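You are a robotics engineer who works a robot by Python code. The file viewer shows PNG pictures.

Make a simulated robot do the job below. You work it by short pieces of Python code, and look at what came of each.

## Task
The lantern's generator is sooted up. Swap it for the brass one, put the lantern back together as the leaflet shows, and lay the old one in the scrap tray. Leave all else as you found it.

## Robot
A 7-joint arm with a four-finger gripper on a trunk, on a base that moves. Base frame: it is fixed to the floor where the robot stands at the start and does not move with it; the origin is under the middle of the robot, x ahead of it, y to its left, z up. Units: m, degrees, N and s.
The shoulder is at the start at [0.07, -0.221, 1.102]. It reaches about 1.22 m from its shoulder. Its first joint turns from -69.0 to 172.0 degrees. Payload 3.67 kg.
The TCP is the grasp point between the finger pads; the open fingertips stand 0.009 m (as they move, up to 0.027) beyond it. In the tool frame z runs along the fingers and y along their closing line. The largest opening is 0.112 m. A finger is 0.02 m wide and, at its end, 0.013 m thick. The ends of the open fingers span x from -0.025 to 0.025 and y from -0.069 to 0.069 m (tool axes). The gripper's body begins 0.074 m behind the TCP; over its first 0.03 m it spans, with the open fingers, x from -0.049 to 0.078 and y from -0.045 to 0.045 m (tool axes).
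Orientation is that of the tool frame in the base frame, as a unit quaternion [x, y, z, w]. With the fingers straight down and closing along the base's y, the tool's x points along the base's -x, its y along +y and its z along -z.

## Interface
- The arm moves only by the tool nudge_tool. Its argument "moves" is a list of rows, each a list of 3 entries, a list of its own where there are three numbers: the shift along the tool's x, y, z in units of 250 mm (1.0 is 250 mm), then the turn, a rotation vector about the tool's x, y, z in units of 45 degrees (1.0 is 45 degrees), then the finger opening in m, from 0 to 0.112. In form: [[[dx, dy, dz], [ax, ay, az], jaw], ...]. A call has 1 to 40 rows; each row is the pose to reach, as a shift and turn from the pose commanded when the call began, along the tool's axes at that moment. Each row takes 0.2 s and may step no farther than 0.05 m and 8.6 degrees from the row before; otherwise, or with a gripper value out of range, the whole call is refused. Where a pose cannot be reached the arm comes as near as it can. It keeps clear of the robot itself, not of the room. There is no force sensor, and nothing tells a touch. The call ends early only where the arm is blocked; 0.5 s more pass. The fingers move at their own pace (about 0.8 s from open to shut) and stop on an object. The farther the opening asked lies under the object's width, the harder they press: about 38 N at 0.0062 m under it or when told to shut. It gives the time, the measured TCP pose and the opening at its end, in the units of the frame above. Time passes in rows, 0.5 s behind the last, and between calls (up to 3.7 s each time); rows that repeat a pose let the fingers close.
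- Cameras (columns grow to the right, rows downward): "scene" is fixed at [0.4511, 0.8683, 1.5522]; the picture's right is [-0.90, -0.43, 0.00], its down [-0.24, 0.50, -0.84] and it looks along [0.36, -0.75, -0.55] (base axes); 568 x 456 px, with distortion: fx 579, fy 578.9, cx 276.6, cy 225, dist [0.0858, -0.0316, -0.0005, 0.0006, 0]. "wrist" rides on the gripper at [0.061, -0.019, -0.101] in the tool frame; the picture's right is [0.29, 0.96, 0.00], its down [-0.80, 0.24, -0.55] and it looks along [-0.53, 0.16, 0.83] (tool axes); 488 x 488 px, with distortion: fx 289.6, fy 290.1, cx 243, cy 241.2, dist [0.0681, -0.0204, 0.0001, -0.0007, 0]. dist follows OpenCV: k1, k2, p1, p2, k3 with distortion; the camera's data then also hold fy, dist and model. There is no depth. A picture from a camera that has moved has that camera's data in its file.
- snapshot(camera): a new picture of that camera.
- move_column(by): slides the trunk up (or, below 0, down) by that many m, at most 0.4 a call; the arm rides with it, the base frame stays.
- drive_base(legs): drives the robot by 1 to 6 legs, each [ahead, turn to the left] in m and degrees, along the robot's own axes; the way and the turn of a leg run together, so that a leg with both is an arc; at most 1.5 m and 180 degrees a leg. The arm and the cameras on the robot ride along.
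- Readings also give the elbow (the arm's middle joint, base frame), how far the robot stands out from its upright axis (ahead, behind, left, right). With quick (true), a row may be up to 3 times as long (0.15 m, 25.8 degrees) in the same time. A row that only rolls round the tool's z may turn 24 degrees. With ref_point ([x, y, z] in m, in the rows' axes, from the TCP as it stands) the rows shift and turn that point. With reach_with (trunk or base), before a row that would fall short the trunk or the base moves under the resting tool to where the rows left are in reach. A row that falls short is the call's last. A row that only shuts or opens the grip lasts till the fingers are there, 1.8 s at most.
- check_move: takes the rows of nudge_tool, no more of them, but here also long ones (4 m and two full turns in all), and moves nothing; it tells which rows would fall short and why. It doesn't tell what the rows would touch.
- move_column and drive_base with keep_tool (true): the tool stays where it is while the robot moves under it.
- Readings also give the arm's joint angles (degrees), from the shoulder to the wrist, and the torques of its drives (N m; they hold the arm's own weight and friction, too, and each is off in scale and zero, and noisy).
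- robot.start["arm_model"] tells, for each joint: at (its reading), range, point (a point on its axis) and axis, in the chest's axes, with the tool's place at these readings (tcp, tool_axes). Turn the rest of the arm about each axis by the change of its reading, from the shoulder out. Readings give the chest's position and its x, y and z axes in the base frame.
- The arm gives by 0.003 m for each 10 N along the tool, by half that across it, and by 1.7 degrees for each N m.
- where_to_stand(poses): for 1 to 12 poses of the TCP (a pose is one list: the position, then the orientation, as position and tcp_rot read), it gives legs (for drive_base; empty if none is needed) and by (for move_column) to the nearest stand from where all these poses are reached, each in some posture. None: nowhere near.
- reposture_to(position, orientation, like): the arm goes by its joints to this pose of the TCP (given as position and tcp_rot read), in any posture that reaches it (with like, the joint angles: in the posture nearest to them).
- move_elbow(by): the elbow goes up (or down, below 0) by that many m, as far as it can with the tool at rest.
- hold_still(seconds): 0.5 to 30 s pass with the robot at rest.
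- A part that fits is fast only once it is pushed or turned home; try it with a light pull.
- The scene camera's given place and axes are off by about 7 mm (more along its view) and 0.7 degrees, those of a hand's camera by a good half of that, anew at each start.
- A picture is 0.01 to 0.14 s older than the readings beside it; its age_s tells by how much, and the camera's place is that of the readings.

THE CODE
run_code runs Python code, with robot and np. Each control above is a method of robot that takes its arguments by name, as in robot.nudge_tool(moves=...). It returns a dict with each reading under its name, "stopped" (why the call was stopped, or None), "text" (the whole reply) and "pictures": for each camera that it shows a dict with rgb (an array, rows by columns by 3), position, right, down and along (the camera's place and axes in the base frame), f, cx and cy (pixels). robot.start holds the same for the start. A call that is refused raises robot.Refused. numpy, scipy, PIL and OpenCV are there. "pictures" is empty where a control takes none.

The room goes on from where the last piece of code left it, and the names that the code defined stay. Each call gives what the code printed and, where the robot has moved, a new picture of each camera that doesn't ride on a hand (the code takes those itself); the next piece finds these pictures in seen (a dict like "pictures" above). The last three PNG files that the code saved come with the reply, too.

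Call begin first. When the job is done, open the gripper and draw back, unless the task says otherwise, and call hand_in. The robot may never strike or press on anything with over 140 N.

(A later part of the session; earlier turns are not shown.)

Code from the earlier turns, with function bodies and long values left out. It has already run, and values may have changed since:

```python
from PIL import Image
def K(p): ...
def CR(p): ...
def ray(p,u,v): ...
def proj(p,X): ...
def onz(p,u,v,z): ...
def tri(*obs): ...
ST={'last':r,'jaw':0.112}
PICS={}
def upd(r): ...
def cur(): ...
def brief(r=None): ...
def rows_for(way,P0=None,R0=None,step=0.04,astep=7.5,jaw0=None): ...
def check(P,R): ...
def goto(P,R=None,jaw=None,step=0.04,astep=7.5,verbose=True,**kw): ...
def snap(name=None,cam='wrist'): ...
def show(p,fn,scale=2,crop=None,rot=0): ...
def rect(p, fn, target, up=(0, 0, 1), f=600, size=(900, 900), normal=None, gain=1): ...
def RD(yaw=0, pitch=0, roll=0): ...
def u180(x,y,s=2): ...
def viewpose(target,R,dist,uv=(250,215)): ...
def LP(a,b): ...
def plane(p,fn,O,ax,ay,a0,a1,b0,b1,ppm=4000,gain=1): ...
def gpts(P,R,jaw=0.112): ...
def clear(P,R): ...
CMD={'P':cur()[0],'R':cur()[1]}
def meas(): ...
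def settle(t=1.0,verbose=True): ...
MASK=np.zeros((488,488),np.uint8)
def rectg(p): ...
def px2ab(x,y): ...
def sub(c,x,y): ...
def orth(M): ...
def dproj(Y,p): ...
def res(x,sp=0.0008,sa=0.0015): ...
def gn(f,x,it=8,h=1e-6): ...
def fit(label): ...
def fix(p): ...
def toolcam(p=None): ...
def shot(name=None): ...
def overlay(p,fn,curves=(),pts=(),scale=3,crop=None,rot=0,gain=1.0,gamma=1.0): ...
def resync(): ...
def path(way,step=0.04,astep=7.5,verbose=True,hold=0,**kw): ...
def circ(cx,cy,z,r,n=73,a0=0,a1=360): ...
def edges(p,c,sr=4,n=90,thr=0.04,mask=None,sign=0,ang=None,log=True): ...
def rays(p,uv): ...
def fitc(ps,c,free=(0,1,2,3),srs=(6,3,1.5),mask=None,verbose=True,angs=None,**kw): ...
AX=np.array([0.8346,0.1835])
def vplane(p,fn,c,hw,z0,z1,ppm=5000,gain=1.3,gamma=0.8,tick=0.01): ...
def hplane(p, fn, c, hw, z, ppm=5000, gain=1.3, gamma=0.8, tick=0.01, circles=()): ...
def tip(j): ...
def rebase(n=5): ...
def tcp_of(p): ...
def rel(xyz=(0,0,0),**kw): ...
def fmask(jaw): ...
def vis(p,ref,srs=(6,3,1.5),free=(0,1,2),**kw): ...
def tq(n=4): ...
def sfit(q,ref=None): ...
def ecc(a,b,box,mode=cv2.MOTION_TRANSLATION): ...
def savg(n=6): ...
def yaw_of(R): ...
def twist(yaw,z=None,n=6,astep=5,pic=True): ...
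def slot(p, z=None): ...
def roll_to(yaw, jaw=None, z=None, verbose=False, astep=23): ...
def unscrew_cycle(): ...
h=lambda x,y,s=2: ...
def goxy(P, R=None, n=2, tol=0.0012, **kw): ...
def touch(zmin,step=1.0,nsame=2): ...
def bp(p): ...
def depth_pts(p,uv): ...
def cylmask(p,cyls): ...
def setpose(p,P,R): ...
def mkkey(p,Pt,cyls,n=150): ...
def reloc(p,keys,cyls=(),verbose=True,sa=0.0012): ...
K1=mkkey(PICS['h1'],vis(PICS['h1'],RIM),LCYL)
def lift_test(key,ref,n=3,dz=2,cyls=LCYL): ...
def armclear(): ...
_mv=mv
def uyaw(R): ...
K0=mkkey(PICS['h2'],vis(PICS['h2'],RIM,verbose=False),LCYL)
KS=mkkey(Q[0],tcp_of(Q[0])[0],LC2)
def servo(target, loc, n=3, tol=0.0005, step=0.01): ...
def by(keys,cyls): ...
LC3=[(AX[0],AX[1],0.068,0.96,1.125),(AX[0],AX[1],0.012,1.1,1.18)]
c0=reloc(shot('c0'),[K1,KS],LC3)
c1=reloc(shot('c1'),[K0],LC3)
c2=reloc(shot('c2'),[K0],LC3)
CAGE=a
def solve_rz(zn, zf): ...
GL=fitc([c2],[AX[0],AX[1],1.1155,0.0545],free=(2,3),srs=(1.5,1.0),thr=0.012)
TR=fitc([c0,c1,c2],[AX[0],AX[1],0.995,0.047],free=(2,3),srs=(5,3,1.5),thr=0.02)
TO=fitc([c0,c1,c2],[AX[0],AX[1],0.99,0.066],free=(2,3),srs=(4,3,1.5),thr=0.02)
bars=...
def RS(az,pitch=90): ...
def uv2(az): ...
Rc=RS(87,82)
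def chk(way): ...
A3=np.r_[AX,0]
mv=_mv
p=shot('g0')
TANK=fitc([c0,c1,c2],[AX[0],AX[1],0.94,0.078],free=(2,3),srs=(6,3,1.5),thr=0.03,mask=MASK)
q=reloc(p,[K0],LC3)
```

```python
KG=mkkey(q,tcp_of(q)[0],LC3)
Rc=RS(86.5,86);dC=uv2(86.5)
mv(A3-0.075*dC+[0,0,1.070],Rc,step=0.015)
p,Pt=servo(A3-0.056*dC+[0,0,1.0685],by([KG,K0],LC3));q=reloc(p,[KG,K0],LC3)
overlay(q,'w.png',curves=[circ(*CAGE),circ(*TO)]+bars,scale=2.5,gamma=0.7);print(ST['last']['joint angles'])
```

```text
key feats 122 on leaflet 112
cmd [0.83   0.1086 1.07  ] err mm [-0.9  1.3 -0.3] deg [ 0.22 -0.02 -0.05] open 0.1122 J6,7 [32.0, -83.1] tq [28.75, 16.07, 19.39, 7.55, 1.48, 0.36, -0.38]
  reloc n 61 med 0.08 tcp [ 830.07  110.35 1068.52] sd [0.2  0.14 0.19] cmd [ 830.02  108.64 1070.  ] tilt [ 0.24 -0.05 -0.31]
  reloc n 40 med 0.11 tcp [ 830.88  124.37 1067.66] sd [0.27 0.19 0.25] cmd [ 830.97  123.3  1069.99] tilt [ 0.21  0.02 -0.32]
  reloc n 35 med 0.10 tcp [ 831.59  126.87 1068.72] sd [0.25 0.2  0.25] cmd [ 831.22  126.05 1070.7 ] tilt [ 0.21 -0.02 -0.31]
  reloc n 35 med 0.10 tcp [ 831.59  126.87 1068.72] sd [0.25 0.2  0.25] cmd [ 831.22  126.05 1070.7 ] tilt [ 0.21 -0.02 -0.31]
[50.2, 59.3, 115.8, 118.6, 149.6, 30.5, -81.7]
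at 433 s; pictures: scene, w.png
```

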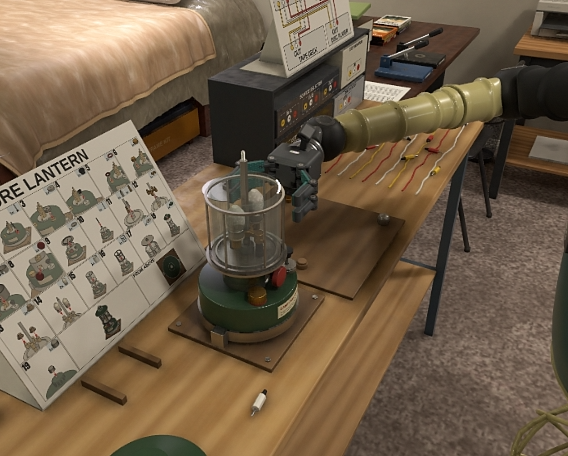

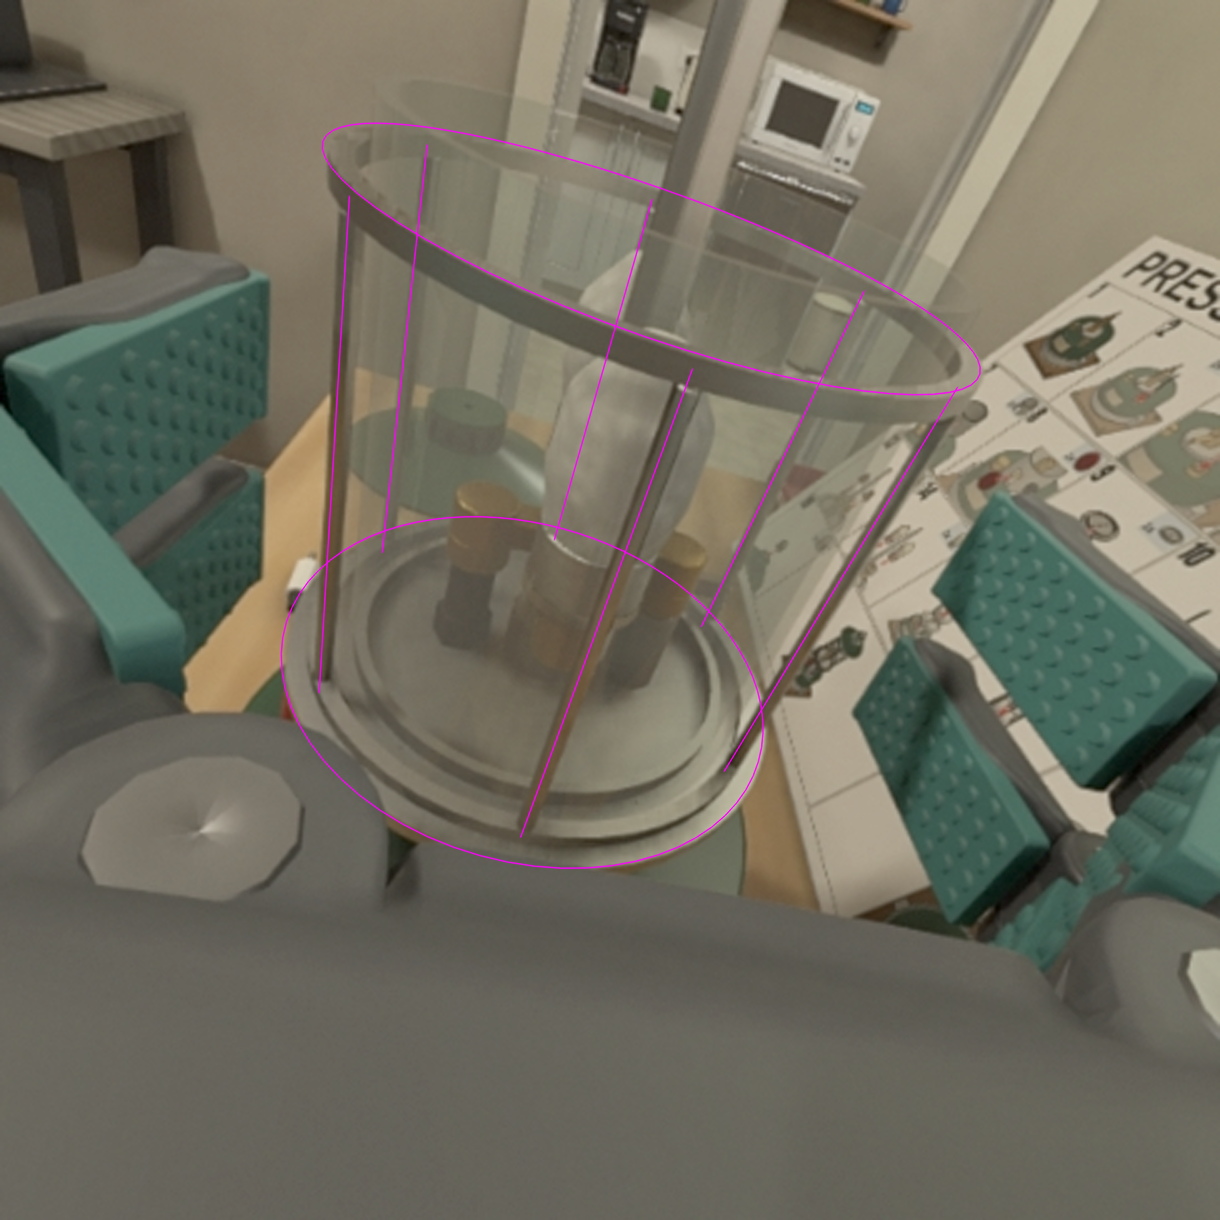

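```python
mv(CMD['P']+0.018*dC,step=0.004,verbose=False)
p,Pt=servo(A3-0.0346*dC+[0,0,1.0685],by([KG,K0],LC3),step=0.004);q=reloc(p,[KG,K0],LC3);print(A3-0.0346*dC)
overlay(q,'w.png',scale=2.5,gamma=0.7);
```

```text
reloc n 18 med 0.15 tcp [ 833.07  145.28 1068.7 ] sd [0.26 0.27 0.31] cmd [ 832.32  144.02 1070.7 ] tilt [ 0.22 -0.01 -0.31]
  reloc n 8 med 0.15 tcp [ 830.32  147.27 1069.38] sd [0.64 0.55 0.4 ] cmd [ 831.83  147.15 1070.53] tilt [ 0.2   0.07 -0.34]
  reloc n 12 med 0.18 tcp [ 833.53  149.54 1068.69] sd [0.27 0.29 0.34] cmd [ 833.67  148.59 1069.78] tilt [ 0.2   0.05 -0.26]
  reloc n 12 med 0.18 tcp [ 833.53  149.54 1068.69] sd [0.27 0.29 0.34] cmd [ 833.67  148.59 1069.78] tilt [ 0.2   0.05 -0.26]
[0.8325 0.149  0.    ]
at 437 s; pictures: scene, w.png
```

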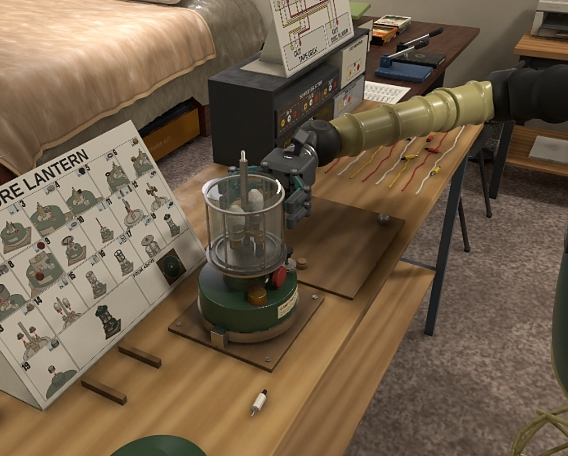

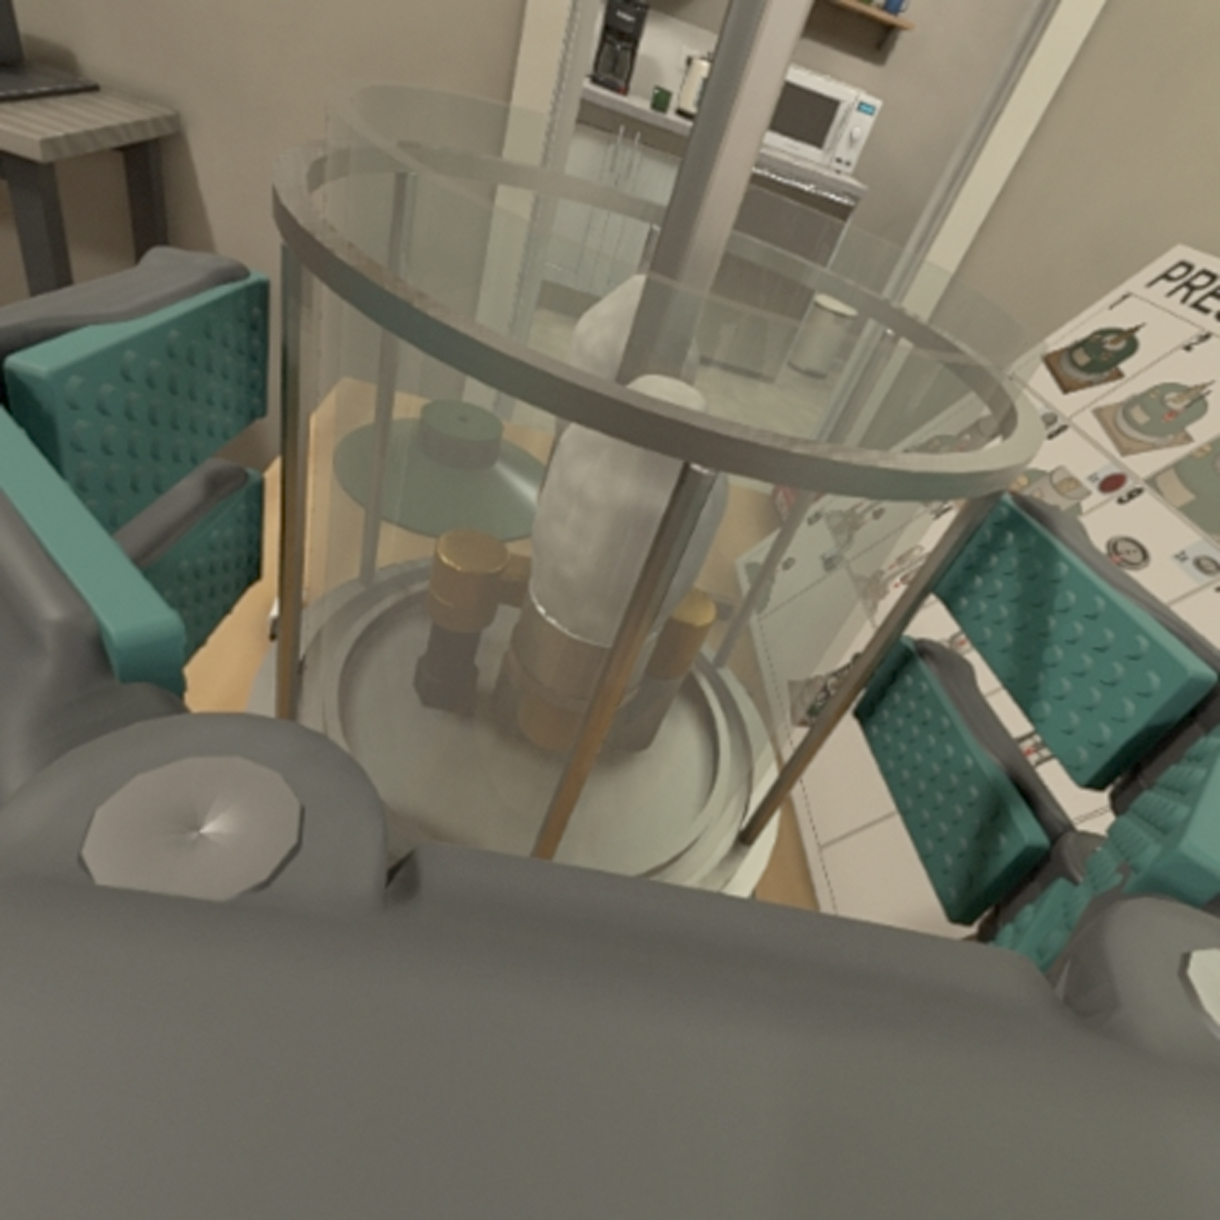

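```python
SC0=savg(4)
rel((-0.7,0,0),verbose=False)
mv(jaw=0.101,hold=3);settle(0.5);p=shot('cg');SC1=savg(4)
fitc([p],CAGE,free=(0,1,2),srs=(4,2,1.2),mask=fmask(0.104),thr=0.02);print(tcp_of(p)[0])
overlay(p,'w.png',scale=2.5,gamma=0.7)
Image.fromarray(np.hstack([overlay(q,None,scale=6,crop=(190,140,320,300),gamma=0.7) for q in (SC0,SC1)])).save('s.png')
```

```text
cmd [0.833  0.1486 1.0698] err mm [-0.6  0.3 -0.9] deg [ 0.16  0.04 -0.11] open 0.1065 J6,7 [28.5, -80.0] tq [30.39, 14.58, 18.36, 6.87, 1.1, 0.14, -0.4]
   settled err [-0.6  0.3 -0.9] [ 0.16  0.04 -0.23] open 0.1065
circle [ 834.37  183.22 1105.29   61.27] n [57] med px 0.13
[0.8324 0.1487 1.0692]
at 439 s; pictures: scene, w.png, s.png
```

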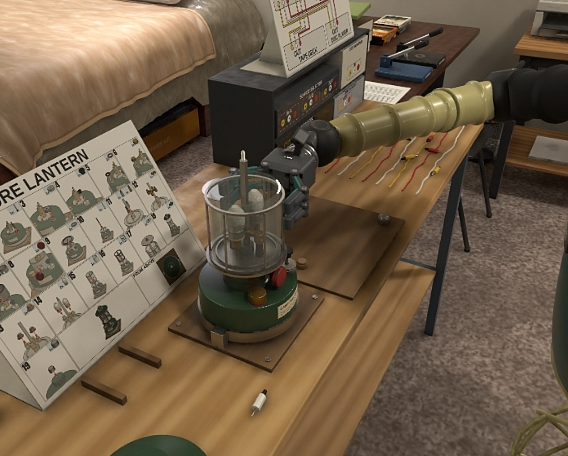

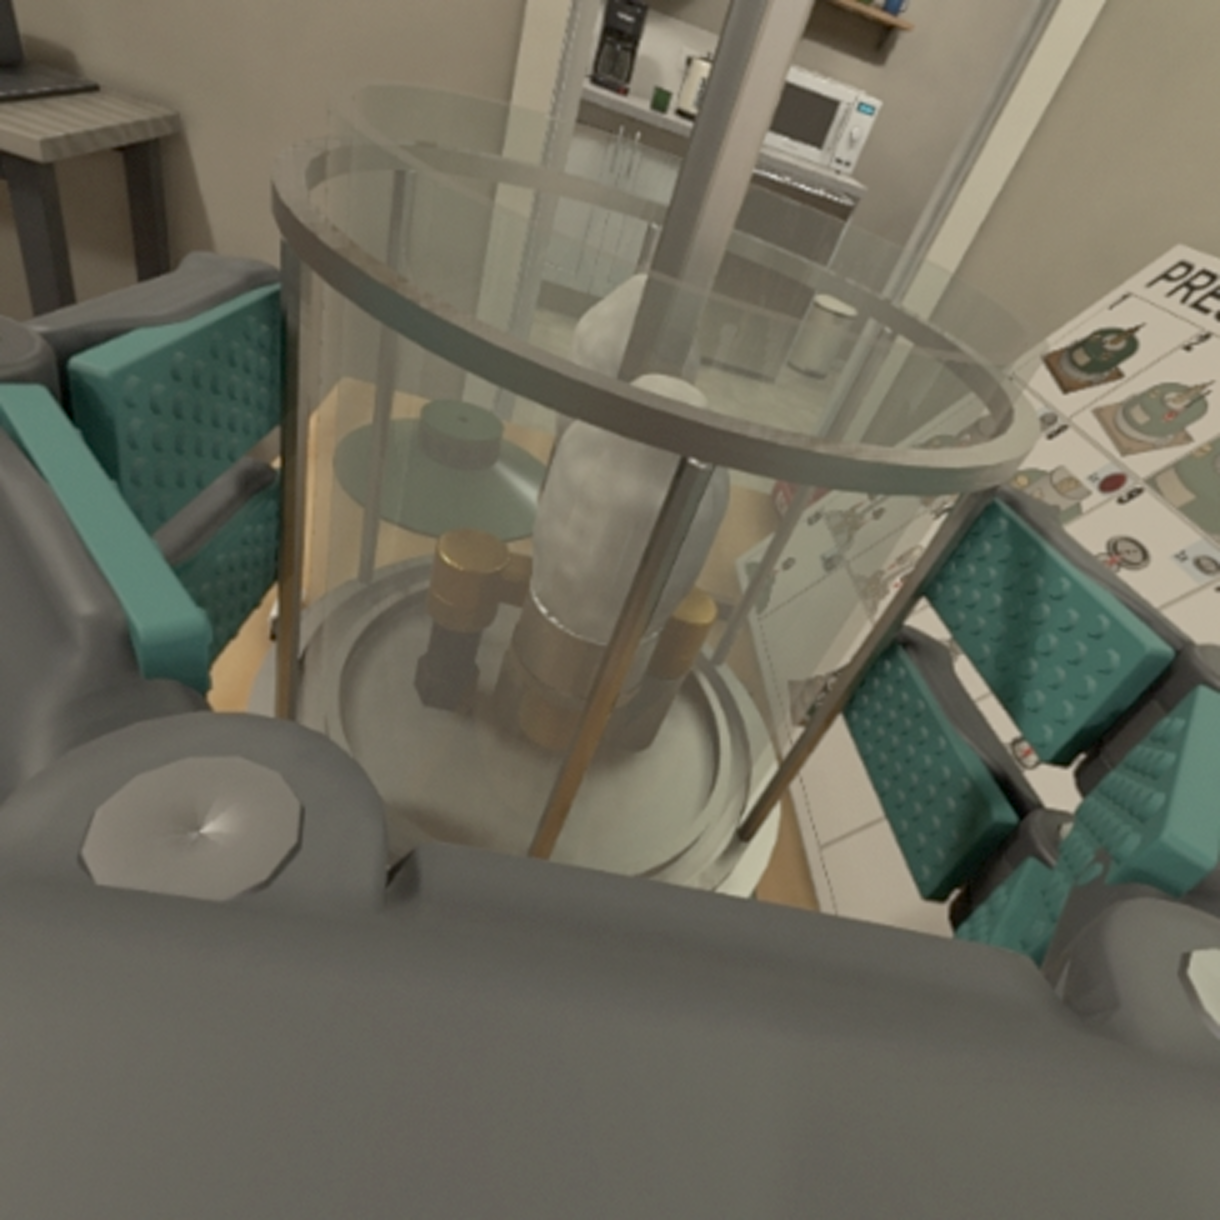

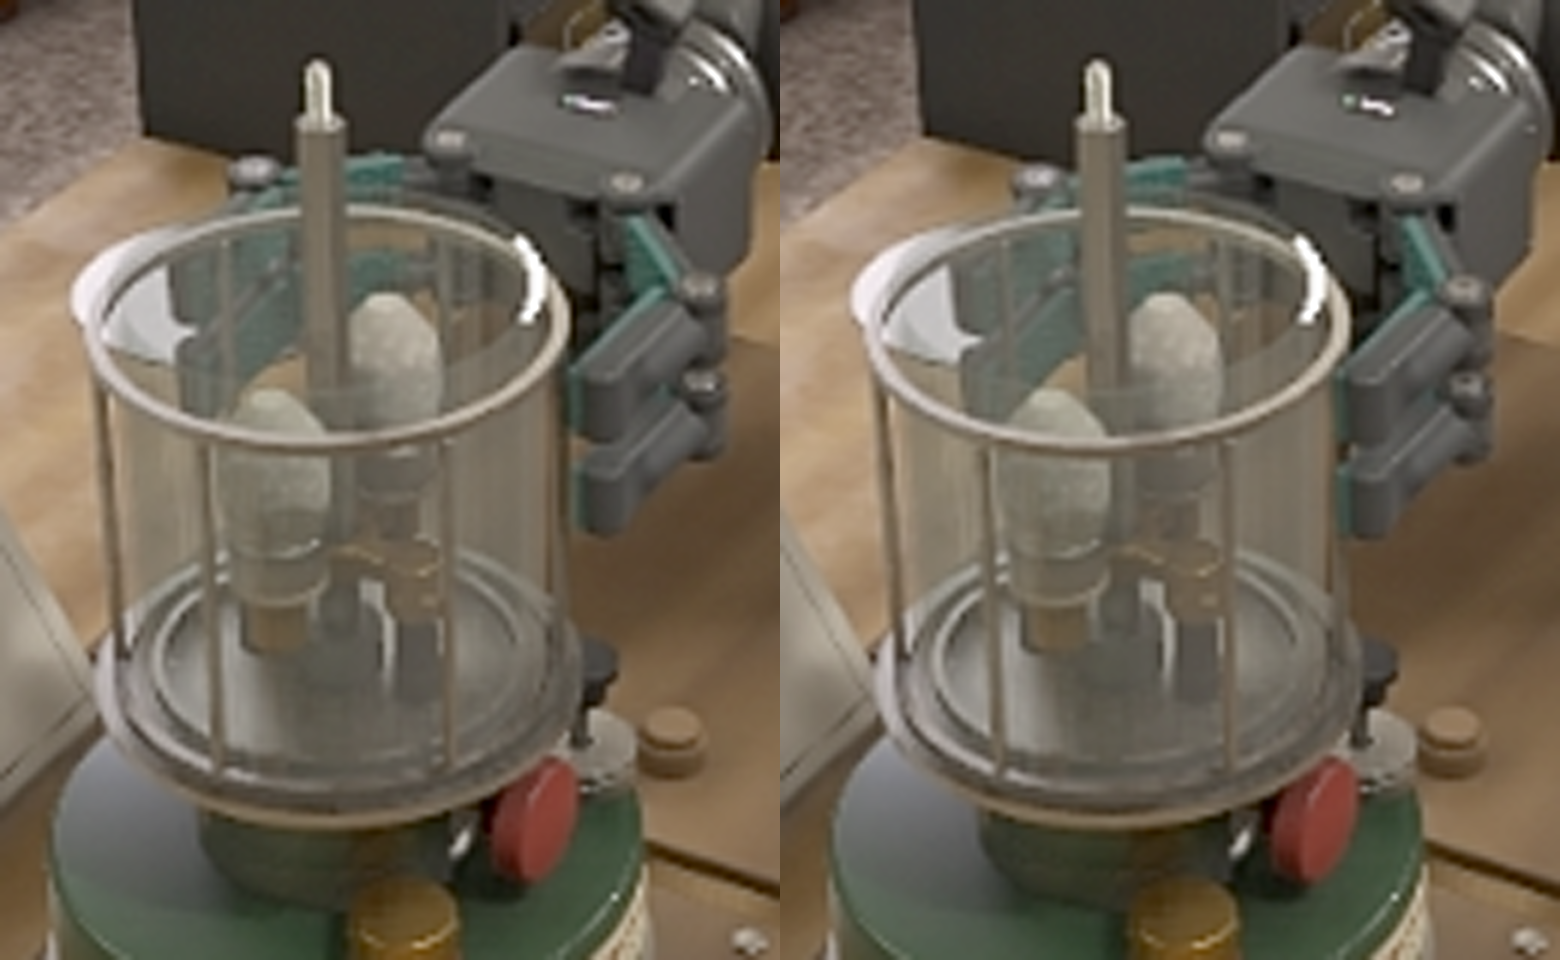

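```python
def intool(p,c):
    P,R=tcp_of(p);return (R.inv().apply(np.array(c[:3])-P)*1000).round(2)
cg=PICS['cg'];cgc=fitc([cg],CAGE,free=(0,1,2),srs=(4,2,1.2),mask=fmask(0.104),thr=0.02);print(intool(cg,cgc))
CGT=intool(cg,cgc)/1000
def heldc(p,T,r,**kw):
    P,R=tcp_of(p);c=fitc([p],np.r_[P+R.apply(T),r],free=(0,1,2),verbose=False,**{**dict(srs=(3,1.5),mask=fmask(min(p['jaw'],0.104)),thr=0.02),**kw});print('   part in tool',intool(p,c),'at',(c[:3]*1000).round(1),'open',p['jaw']);return c
for dz in (3,5):
    rel((0,0,dz),step=0.003);p=shot();heldc(p,CGT,CAGE[3])
SC2=savg(4);overlay(p,'w.png',scale=2.5,gamma=0.7)
Image.fromarray(np.hstack([overlay(q,None,scale=6,crop=(190,140,320,300),gamma=0.7) for q in (SC1,SC2)])).save('s.png')
```

```text
circle [ 834.37  183.22 1105.29   61.27] n [57] med px 0.13
[38.25 -0.29 32.13]
cmd [0.833  0.1486 1.0728] err mm [-1.3  0.9 -1.8] deg [ 0.16  0.03 -0.46] open 0.1065 J6,7 [28.4, -79.6] tq [31.72, 14.0, 18.38, 6.22, 1.28, 0.23, -0.39]
   part in tool [38.29 -0.34 32.16] at [ 834.5  184.7 1107.6] open 0.1065
cmd [0.833  0.1486 1.0778] err mm [-0.6  1.2 -0.4] deg [ 0.16  0.03 -0.34] open 0.1065 J6,7 [28.4, -79.0] tq [33.11, 13.22, 18.46, 8.35, 1.28, -0.02, -0.28]
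   part in tool [38.23 -0.22 32.31] at [ 835.3  184.2 1112.6] open 0.1065
at 440 s; pictures: scene, w.png, s.png
```

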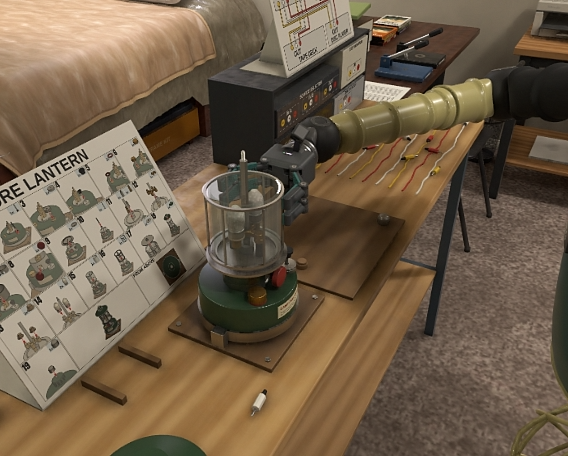

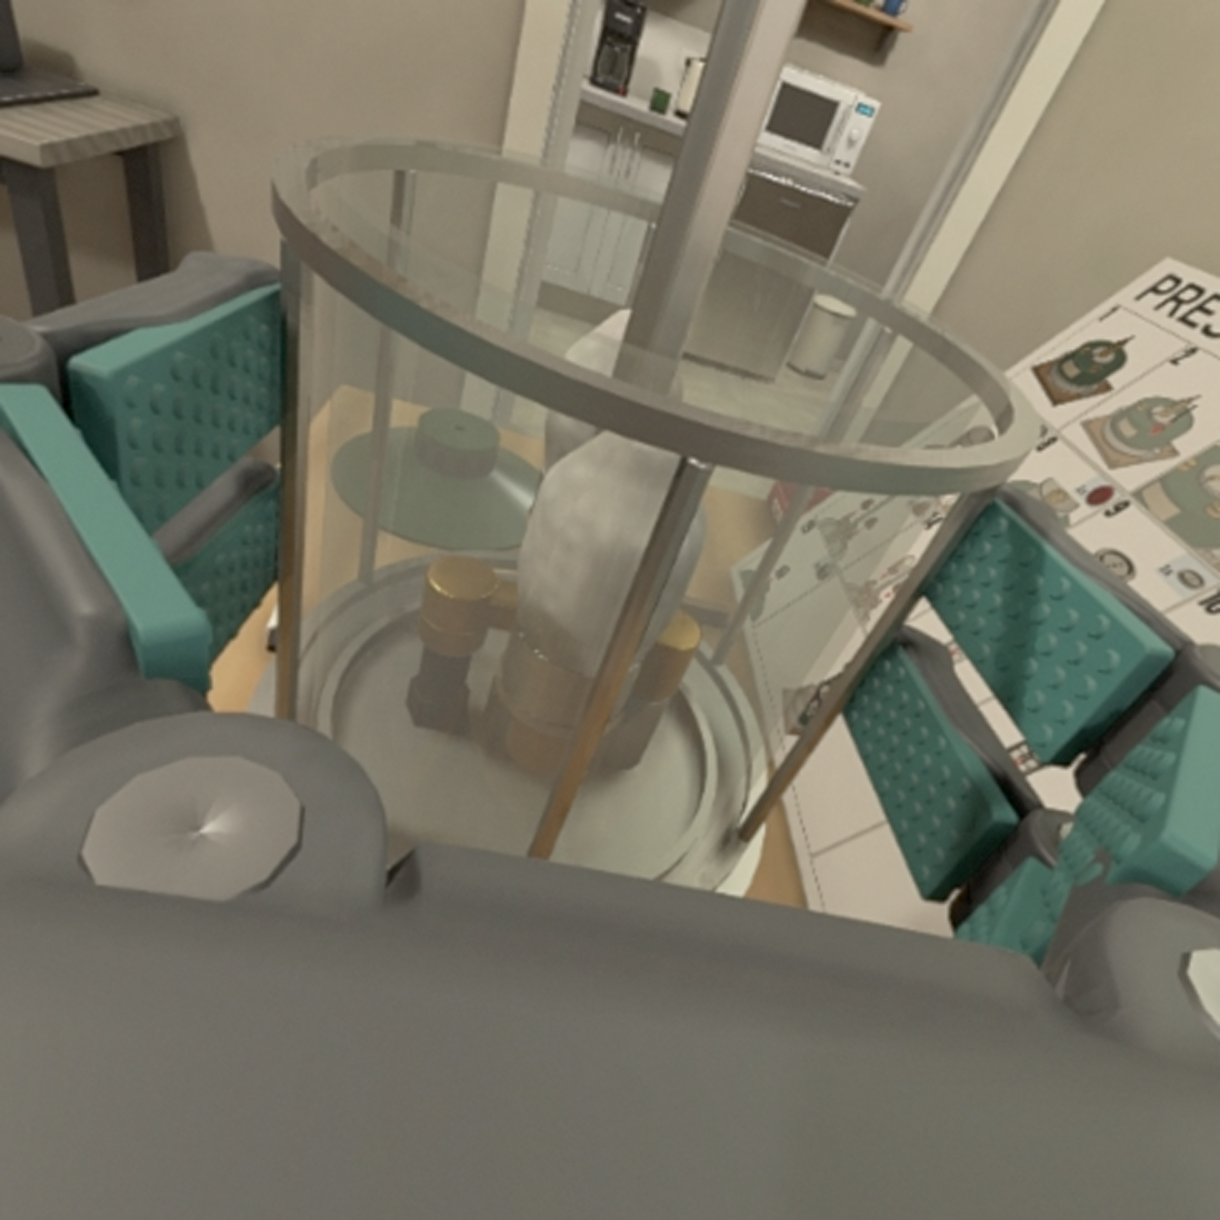

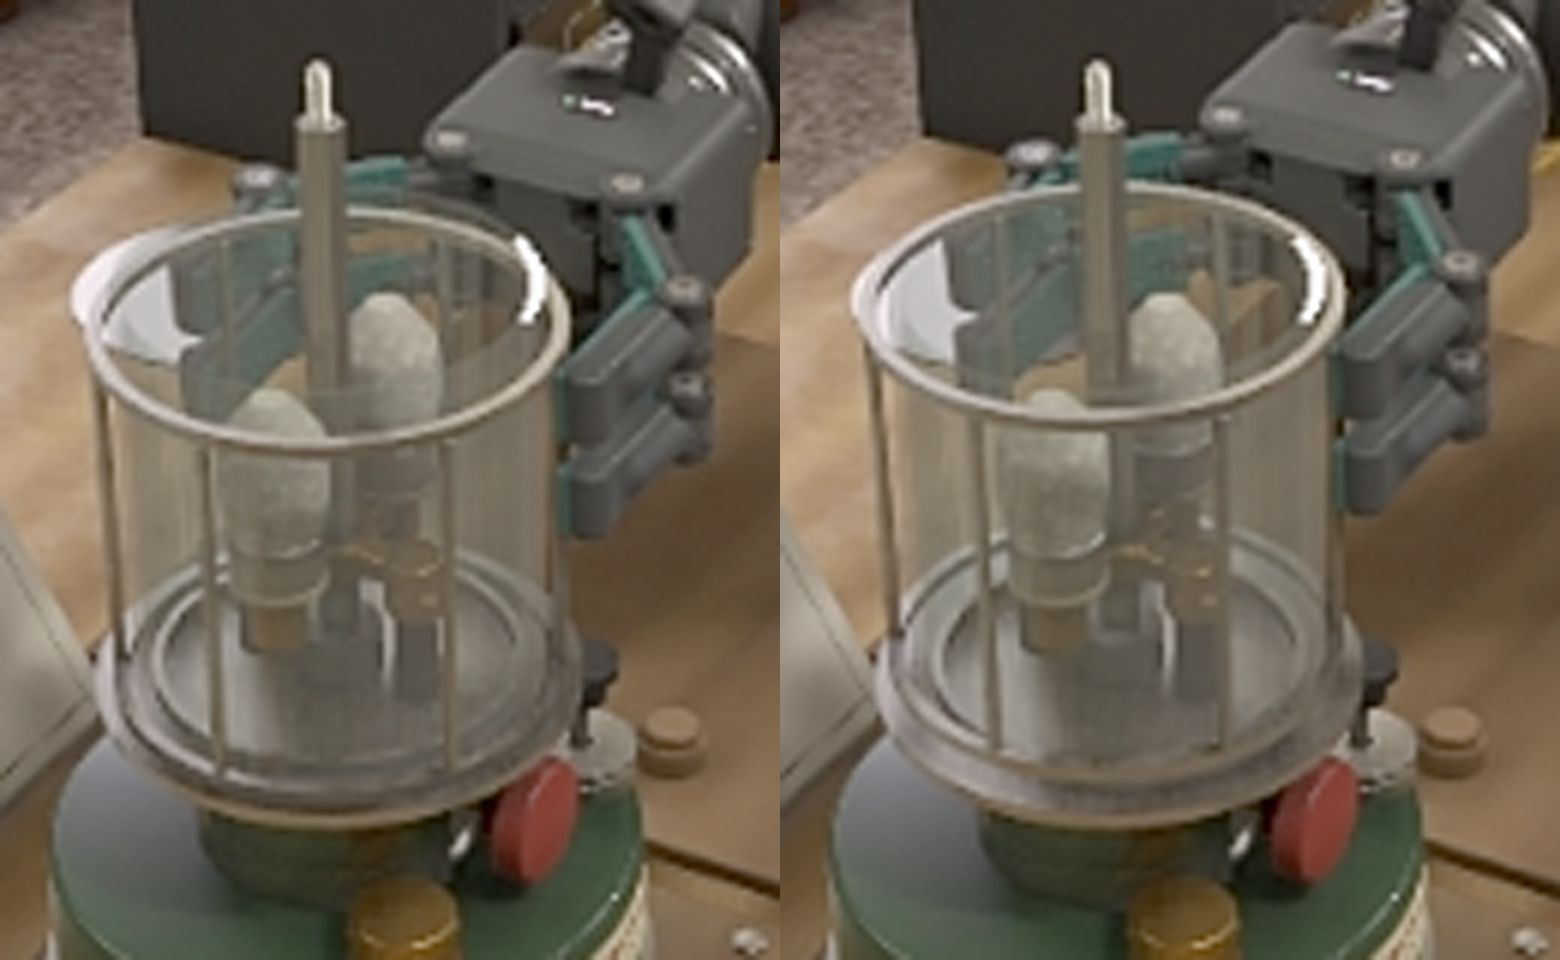

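```python
CUP=[]
def cagecyl(): 
    return [(AX[0],AX[1],0.064,0.99,max(1.12,CMD['P'][2]+0.04)),(AX[0],AX[1],0.012,1.1,1.18)]
for k in range(9):
    rel((0,0,15 if k<7 else 40),step=0.005 if k<7 else 0.012,verbose=False);settle(0.5,False);p=shot();q=reloc(p,[KG,K0],cagecyl());c=heldc(q,CGT,CAGE[3]);CUP.append(q)
    e=AX-c[:2]
    if k<7 and np.abs(e).max()>0.0007: mv(CMD['P']+np.r_[np.clip(e*0.6,-0.001,0.001),0],verbose=False)
SC3=savg(3);overlay(SC3,'s.png',scale=4,crop=(170,20,340,300),gamma=0.7);print(ST['last']['joint angles'])
```

```text
reloc n 23 med 0.11 tcp [ 833.22  148.84 1090.85] sd [0.26 0.22 0.27] cmd [ 832.97  148.59 1092.78] tilt [ 0.22  0.03 -0.31]
   part in tool [38.19 -0.21 32.23] at [ 835.3  183.4 1126.8] open 0.1065
  reloc n 19 med 0.05 tcp [ 831.85  149.07 1106.47] sd [0.49 0.32 0.39] cmd [ 832.53  148.62 1107.78] tilt [ 0.16  0.   -0.39]
   part in tool [38.32 -0.33 32.05] at [ 833.9  183.5 1142.6] open 0.1065
  reloc n 15 med 0.10 tcp [ 832.93  149.62 1122.41] sd [0.54 0.4  0.42] cmd [ 832.96  148.59 1122.78] tilt [ 0.15  0.05 -0.37]
   part in tool [38.25 -0.22 32.28] at [ 835.1  184.3 1158.4] open 0.1065
  reloc n 13 med 0.07 tcp [ 832.42  148.25 1137.29] sd [0.59 0.41 0.42] cmd [ 832.66  148.09 1137.78] tilt [ 0.16  0.05 -0.31]
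   part in tool [38.22 -0.22 32.36] at [ 834.6  183.  1173.3] open 0.1065
  reloc n 8 med 0.03 tcp [ 833.03  149.67 1150.81] sd [0.33 0.34 0.39] cmd [ 832.66  148.09 1152.78] tilt [ 0.19  0.03 -0.32]
   part in tool [38.24 -0.29 32.21] at [ 835.1  184.3 1186.8] open 0.1065
  reloc n 7 med 0.08 tcp [ 833.43  148.77 1167.24] sd [0.32 0.35 0.43] cmd [ 832.37  147.62 1167.78] tilt [ 0.11  0.07 -0.28]
   part in tool [38.26 -0.23 32.35] at [ 835.5  183.6 1203.2] open 0.1065
reloc failed 2
   part in tool [38.25 -0.3  32.11] at [ 833.2  182.9 1217.3] open 0.1065
  reloc n 5 med 0.13 tcp [ 832.2   149.53 1221.67] sd [0.6  0.57 0.68] cmd [ 832.66  147.93 1222.78] tilt [ 0.18  0.04 -0.38]
   part in tool [38.32 -0.34 32.08] at [ 834.2  184.  1257.8] open 0.1065
  reloc n 9 med 0.08 tcp [ 832.72  149.   1261.45] sd [0.59 0.56 0.66] cmd [ 832.66  147.93 1262.78] tilt [ 0.24  0.06 -0.32]
   part in tool [38.25 -0.31 32.13] at [ 834.8  183.5 1297.5] open 0.1065
[72.8, 59.7, 111.9, 122.7, 146.4, 27.6, -58.6]
at 456 s; pictures: scene, s.png
```

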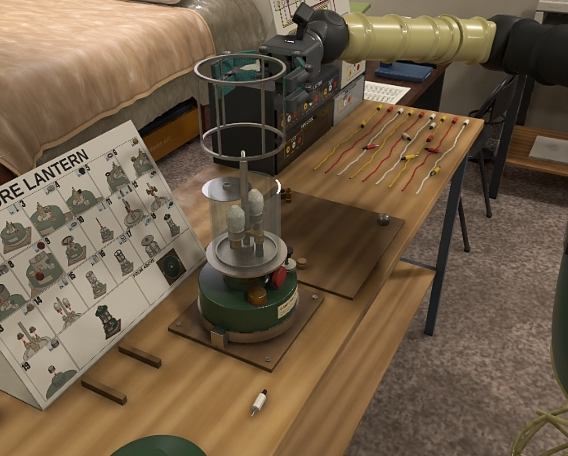

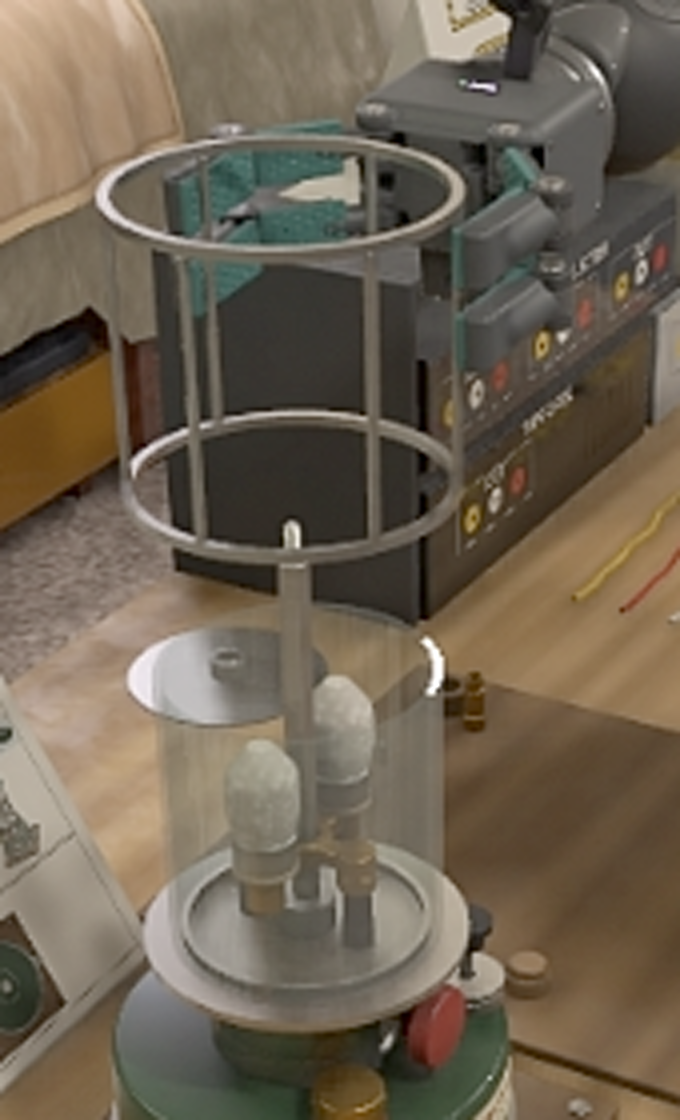

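```python
rel((0,0,15),verbose=False)
def cagepose(c,az,z): return np.r_[c,z]-0.0347*uv2(az),RS(az,86)
path([(*cagepose([0.92,0.05],55,1.278),ST['jaw']),(*cagepose([1.075,-0.055],10,1.25),ST['jaw'])],step=0.025,astep=5);print(ST['last']['joint angles'],ST['last']['elbow'])
mv(*cagepose([1.075,-0.055],10,1.02),step=0.025);print(ST['last']['joint angles'],ST['last']['elbow']);settle(0.5,False);p=shot();heldc(p,CGT,CAGE[3])
overlay(p,'w.png',scale=2,gamma=0.7,curves=[circ(1.075,-0.055,0.86,0.0613)]);
```

```text
cmd [ 1.0408 -0.061   1.25  ] err mm [-2.3 -1.  -2. ] deg [ 0.25  0.25 -0.02] open 0.1065 J6,7 [-58.0, -6.7] tq [36.22, -7.5, 4.86, -10.26, 0.17, -1.67, -0.32]
[147.6, 15.6, 2.0, 121.9, 163.7, -58.0, -6.7] [0.5762, -0.1781, 1.6706]
cmd [ 1.0408 -0.061   1.02  ] err mm [-0.8  0.  -1.4] deg [ 0.25  0.25 -0.02] open 0.1065 J6,7 [-76.3, -9.2] tq [43.77, -5.04, 3.89, -4.63, 0.05, -1.5, -0.41]
[121.7, 16.3, 4.1, 115.2, 160.5, -76.3, -9.2] [0.7225, -0.1829, 1.4996]
   part in tool [38.11 -1.02 34.26] at [1075.3  -54.7 1054.6] open 0.1065
at 466 s; pictures: scene, w.png
```

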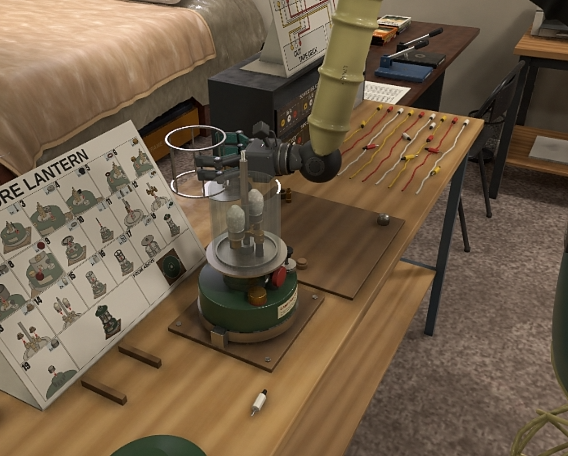

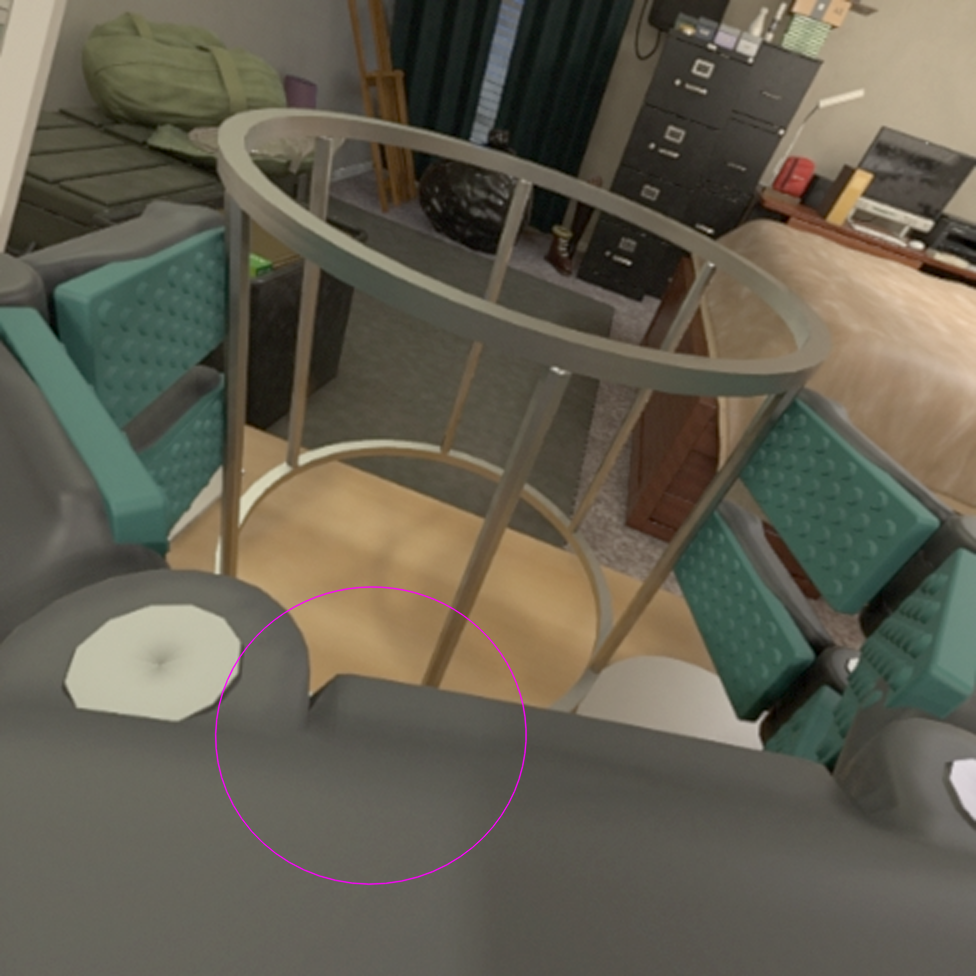

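```python
P,R=cagepose([1.075,-0.055],10,0.943);goxy(P,R,step=0.015);print(ST['last']['elbow']);ok=touch(0.927,step=1.2)
assert ok
rel((0,0,2.2),verbose=False);CAGEDOWN=dict(cmd=CMD['P'].copy(),R=CMD['R'],held=shot())
mv(jaw=0.112,hold=3);settle(0.5);CAGEDOWN['open']=shot();CAGEDOWN['meas']=cur()[0]
mv(CMD['P']-0.025*uv2(10),step=0.006);CAGEDOWN['back']=shot()
mv(CMD['P']-0.04*uv2(10)+[0,0,0.02],step=0.015)
Image.fromarray(np.hstack([overlay(CAGEDOWN[k],None,scale=2,gamma=0.7) for k in('open','back')])).save('w.png')
```

```text
at [ 1.042  -0.0623  0.942 ] cmd [ 1.043  -0.0627  0.9427] J [112.9, 16.1, 5.2, 110.1, 159.5, -79.8, -9.3]
[0.7511, -0.1805, 1.4308]
contact [(941.5, 941.3, 45.47), (940.3, 938.8, 45.62), (939.1, 937.6, 45.52), (937.9, 936.8, 44.42), (936.7, 935.3, 46.52), (935.5, 934.8, 45.74), (934.3, 932.7, 45.75), (933.1, 933.4, 46.03), (931.9, 933.2, 43.08), (930.7, 933.0, 42.02)]
cmd [ 1.043  -0.0627  0.9329] err mm [-0.6  1.5  0. ] deg [ 0.11 -0.09 -0.02] open 0.112 J6,7 [-80.7, -9.0] tq [45.66, -2.19, 4.74, -2.33, 0.08, -1.28, -0.39]
   settled err [-0.6  1.5  0. ] [ 0.11 -0.09 -0.02] open 0.112
cmd [ 1.0183 -0.067   0.9329] err mm [-0.8  1.9 -0.8] deg [ 0.11 -0.09 -0.02] open 0.112 J6,7 [-83.1, -9.8] tq [44.29, -3.42, 4.35, -4.63, 0.14, -1.45, -0.19]
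cmd [ 0.9789 -0.074   0.9529] err mm [-2.5  2.1 -1.5] deg [0.18 0.08 0.06] open 0.112 J6,7 [-86.4, -10.9] tq [41.1, -3.58, 4.26, -0.67, 0.01, -1.21, -0.35]
at 481 s; pictures: scene, w.png
```

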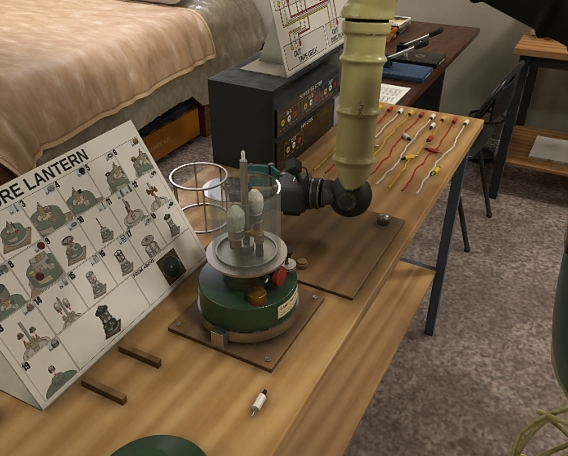

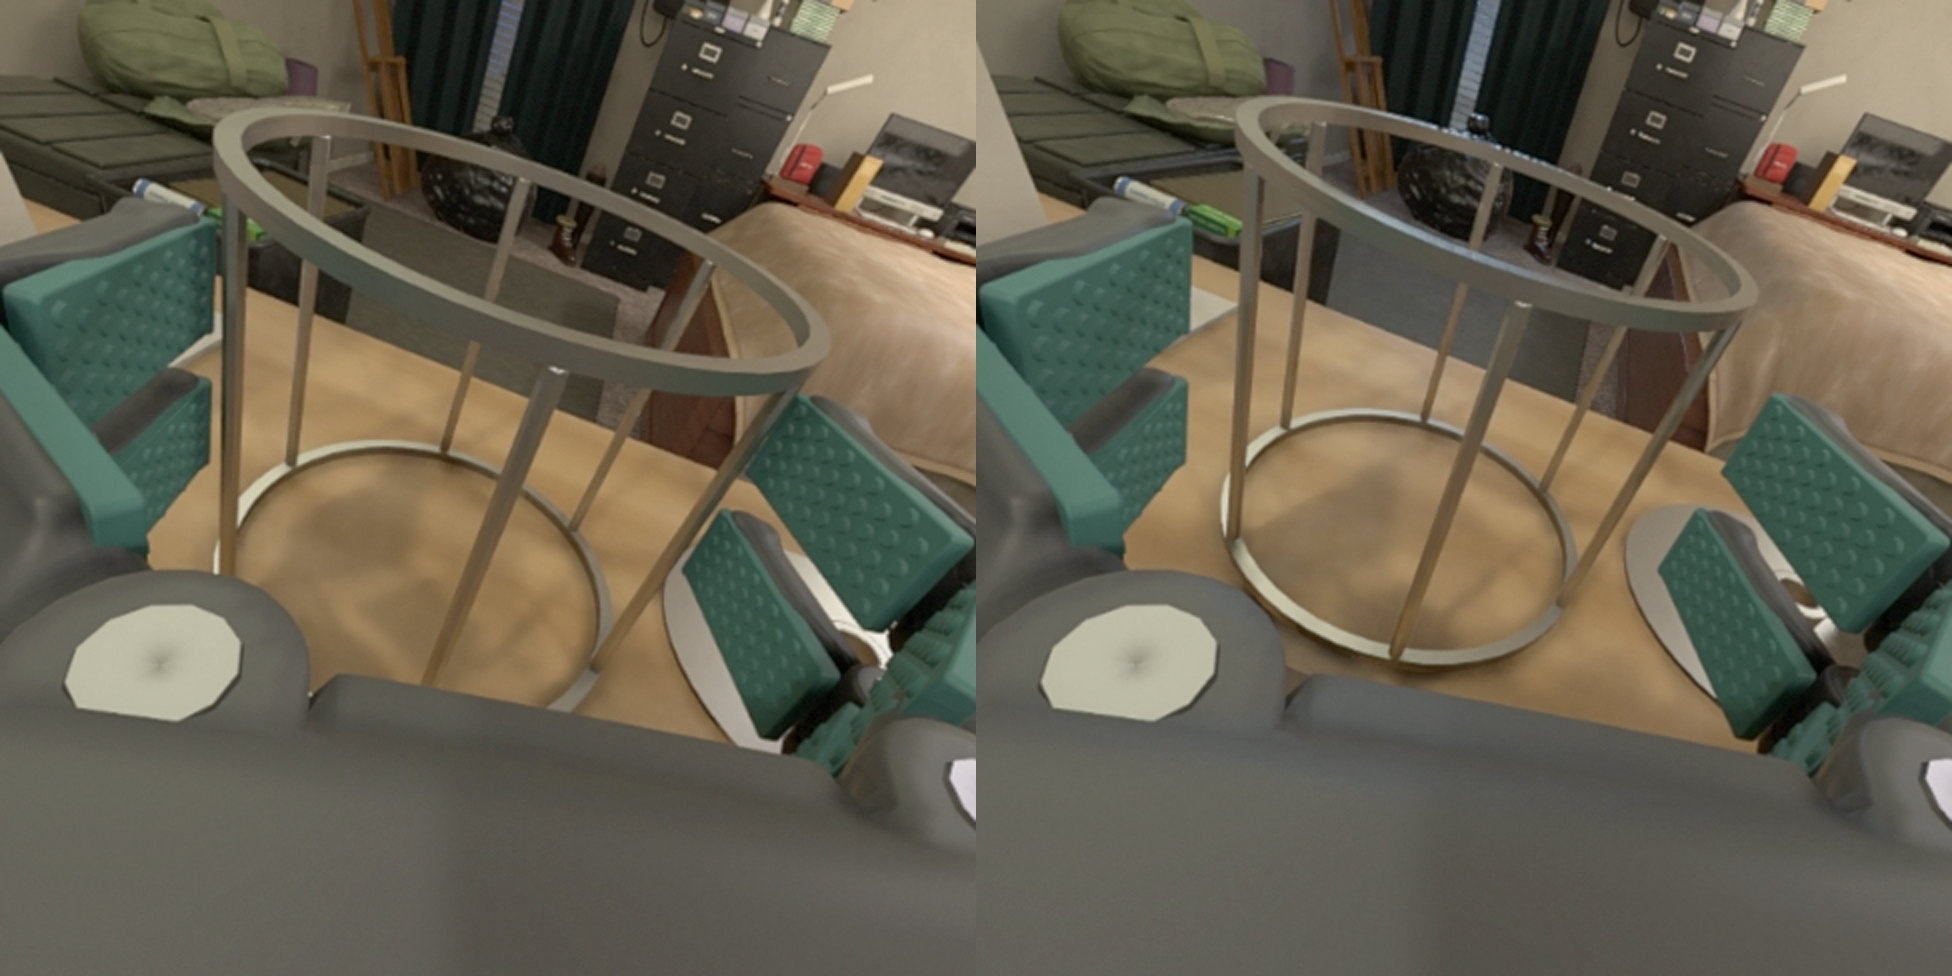

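```python
mv([0.97,-0.075,1.22],step=0.03)
path([(np.array([0.90,-0.03,1.24]),RS(50,84),0.112),(A3-0.16*uv2(87)+[0,0,1.2],RS(87,82),0.112)],astep=6);print(ST['last']['joint angles'],ST['last']['elbow'])
goxy(A3-0.12*uv2(87)+[0,0,1.09],RS(87,84));settle(0.5,False)
def shotavg(name=None,n=4):
    ps=[shot() for i in range(n)];q=dict(ps[-1]);q['rgb']=np.mean([a['rgb'] for a in ps],0).round().astype(np.uint8)
    q['position']=np.mean([a['position'] for a in ps],0)
    if name: PICS[name]=q
    return q
g1=reloc(shotavg('g1'),[KG,K0],LC3)
vplane(g1,'w.png',AX,0.075,0.97,1.14,7000);
```

```text
cmd [ 0.97  -0.075  1.22 ] err mm [-2.5  1.6  0.7] deg [ 0.08  0.24 -0.02] open 0.112 J6,7 [-66.1, -8.2] tq [32.2, -9.16, 4.42, -8.38, 0.3, -1.35, -0.29]
cmd [0.8262 0.0237 1.2   ] err mm [-2.   2.  -0.4] deg [ 0.15  0.18 -0.06] open 0.112 J6,7 [-71.0, 27.8] tq [32.74, -12.22, 7.58, -6.52, 1.0, -1.07, -0.25]
[146.4, 25.6, -3.3, 120.4, 66.4, -71.0, 27.8] [0.5677, -0.2683, 1.6358]
at [0.8283 0.0632 1.0914] cmd [0.8289 0.0615 1.0923] J [131.9, 26.7, 3.1, 118.5, 70.3, -68.2, 16.4]
  reloc n 144 med 0.09 tcp [ 828.97   62.94 1090.88] sd [0.11 0.08 0.13] cmd [ 828.91   61.53 1092.32] tilt [ 0.3  -0.04 -0.24]
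at 491 s; pictures: scene, w.png
```

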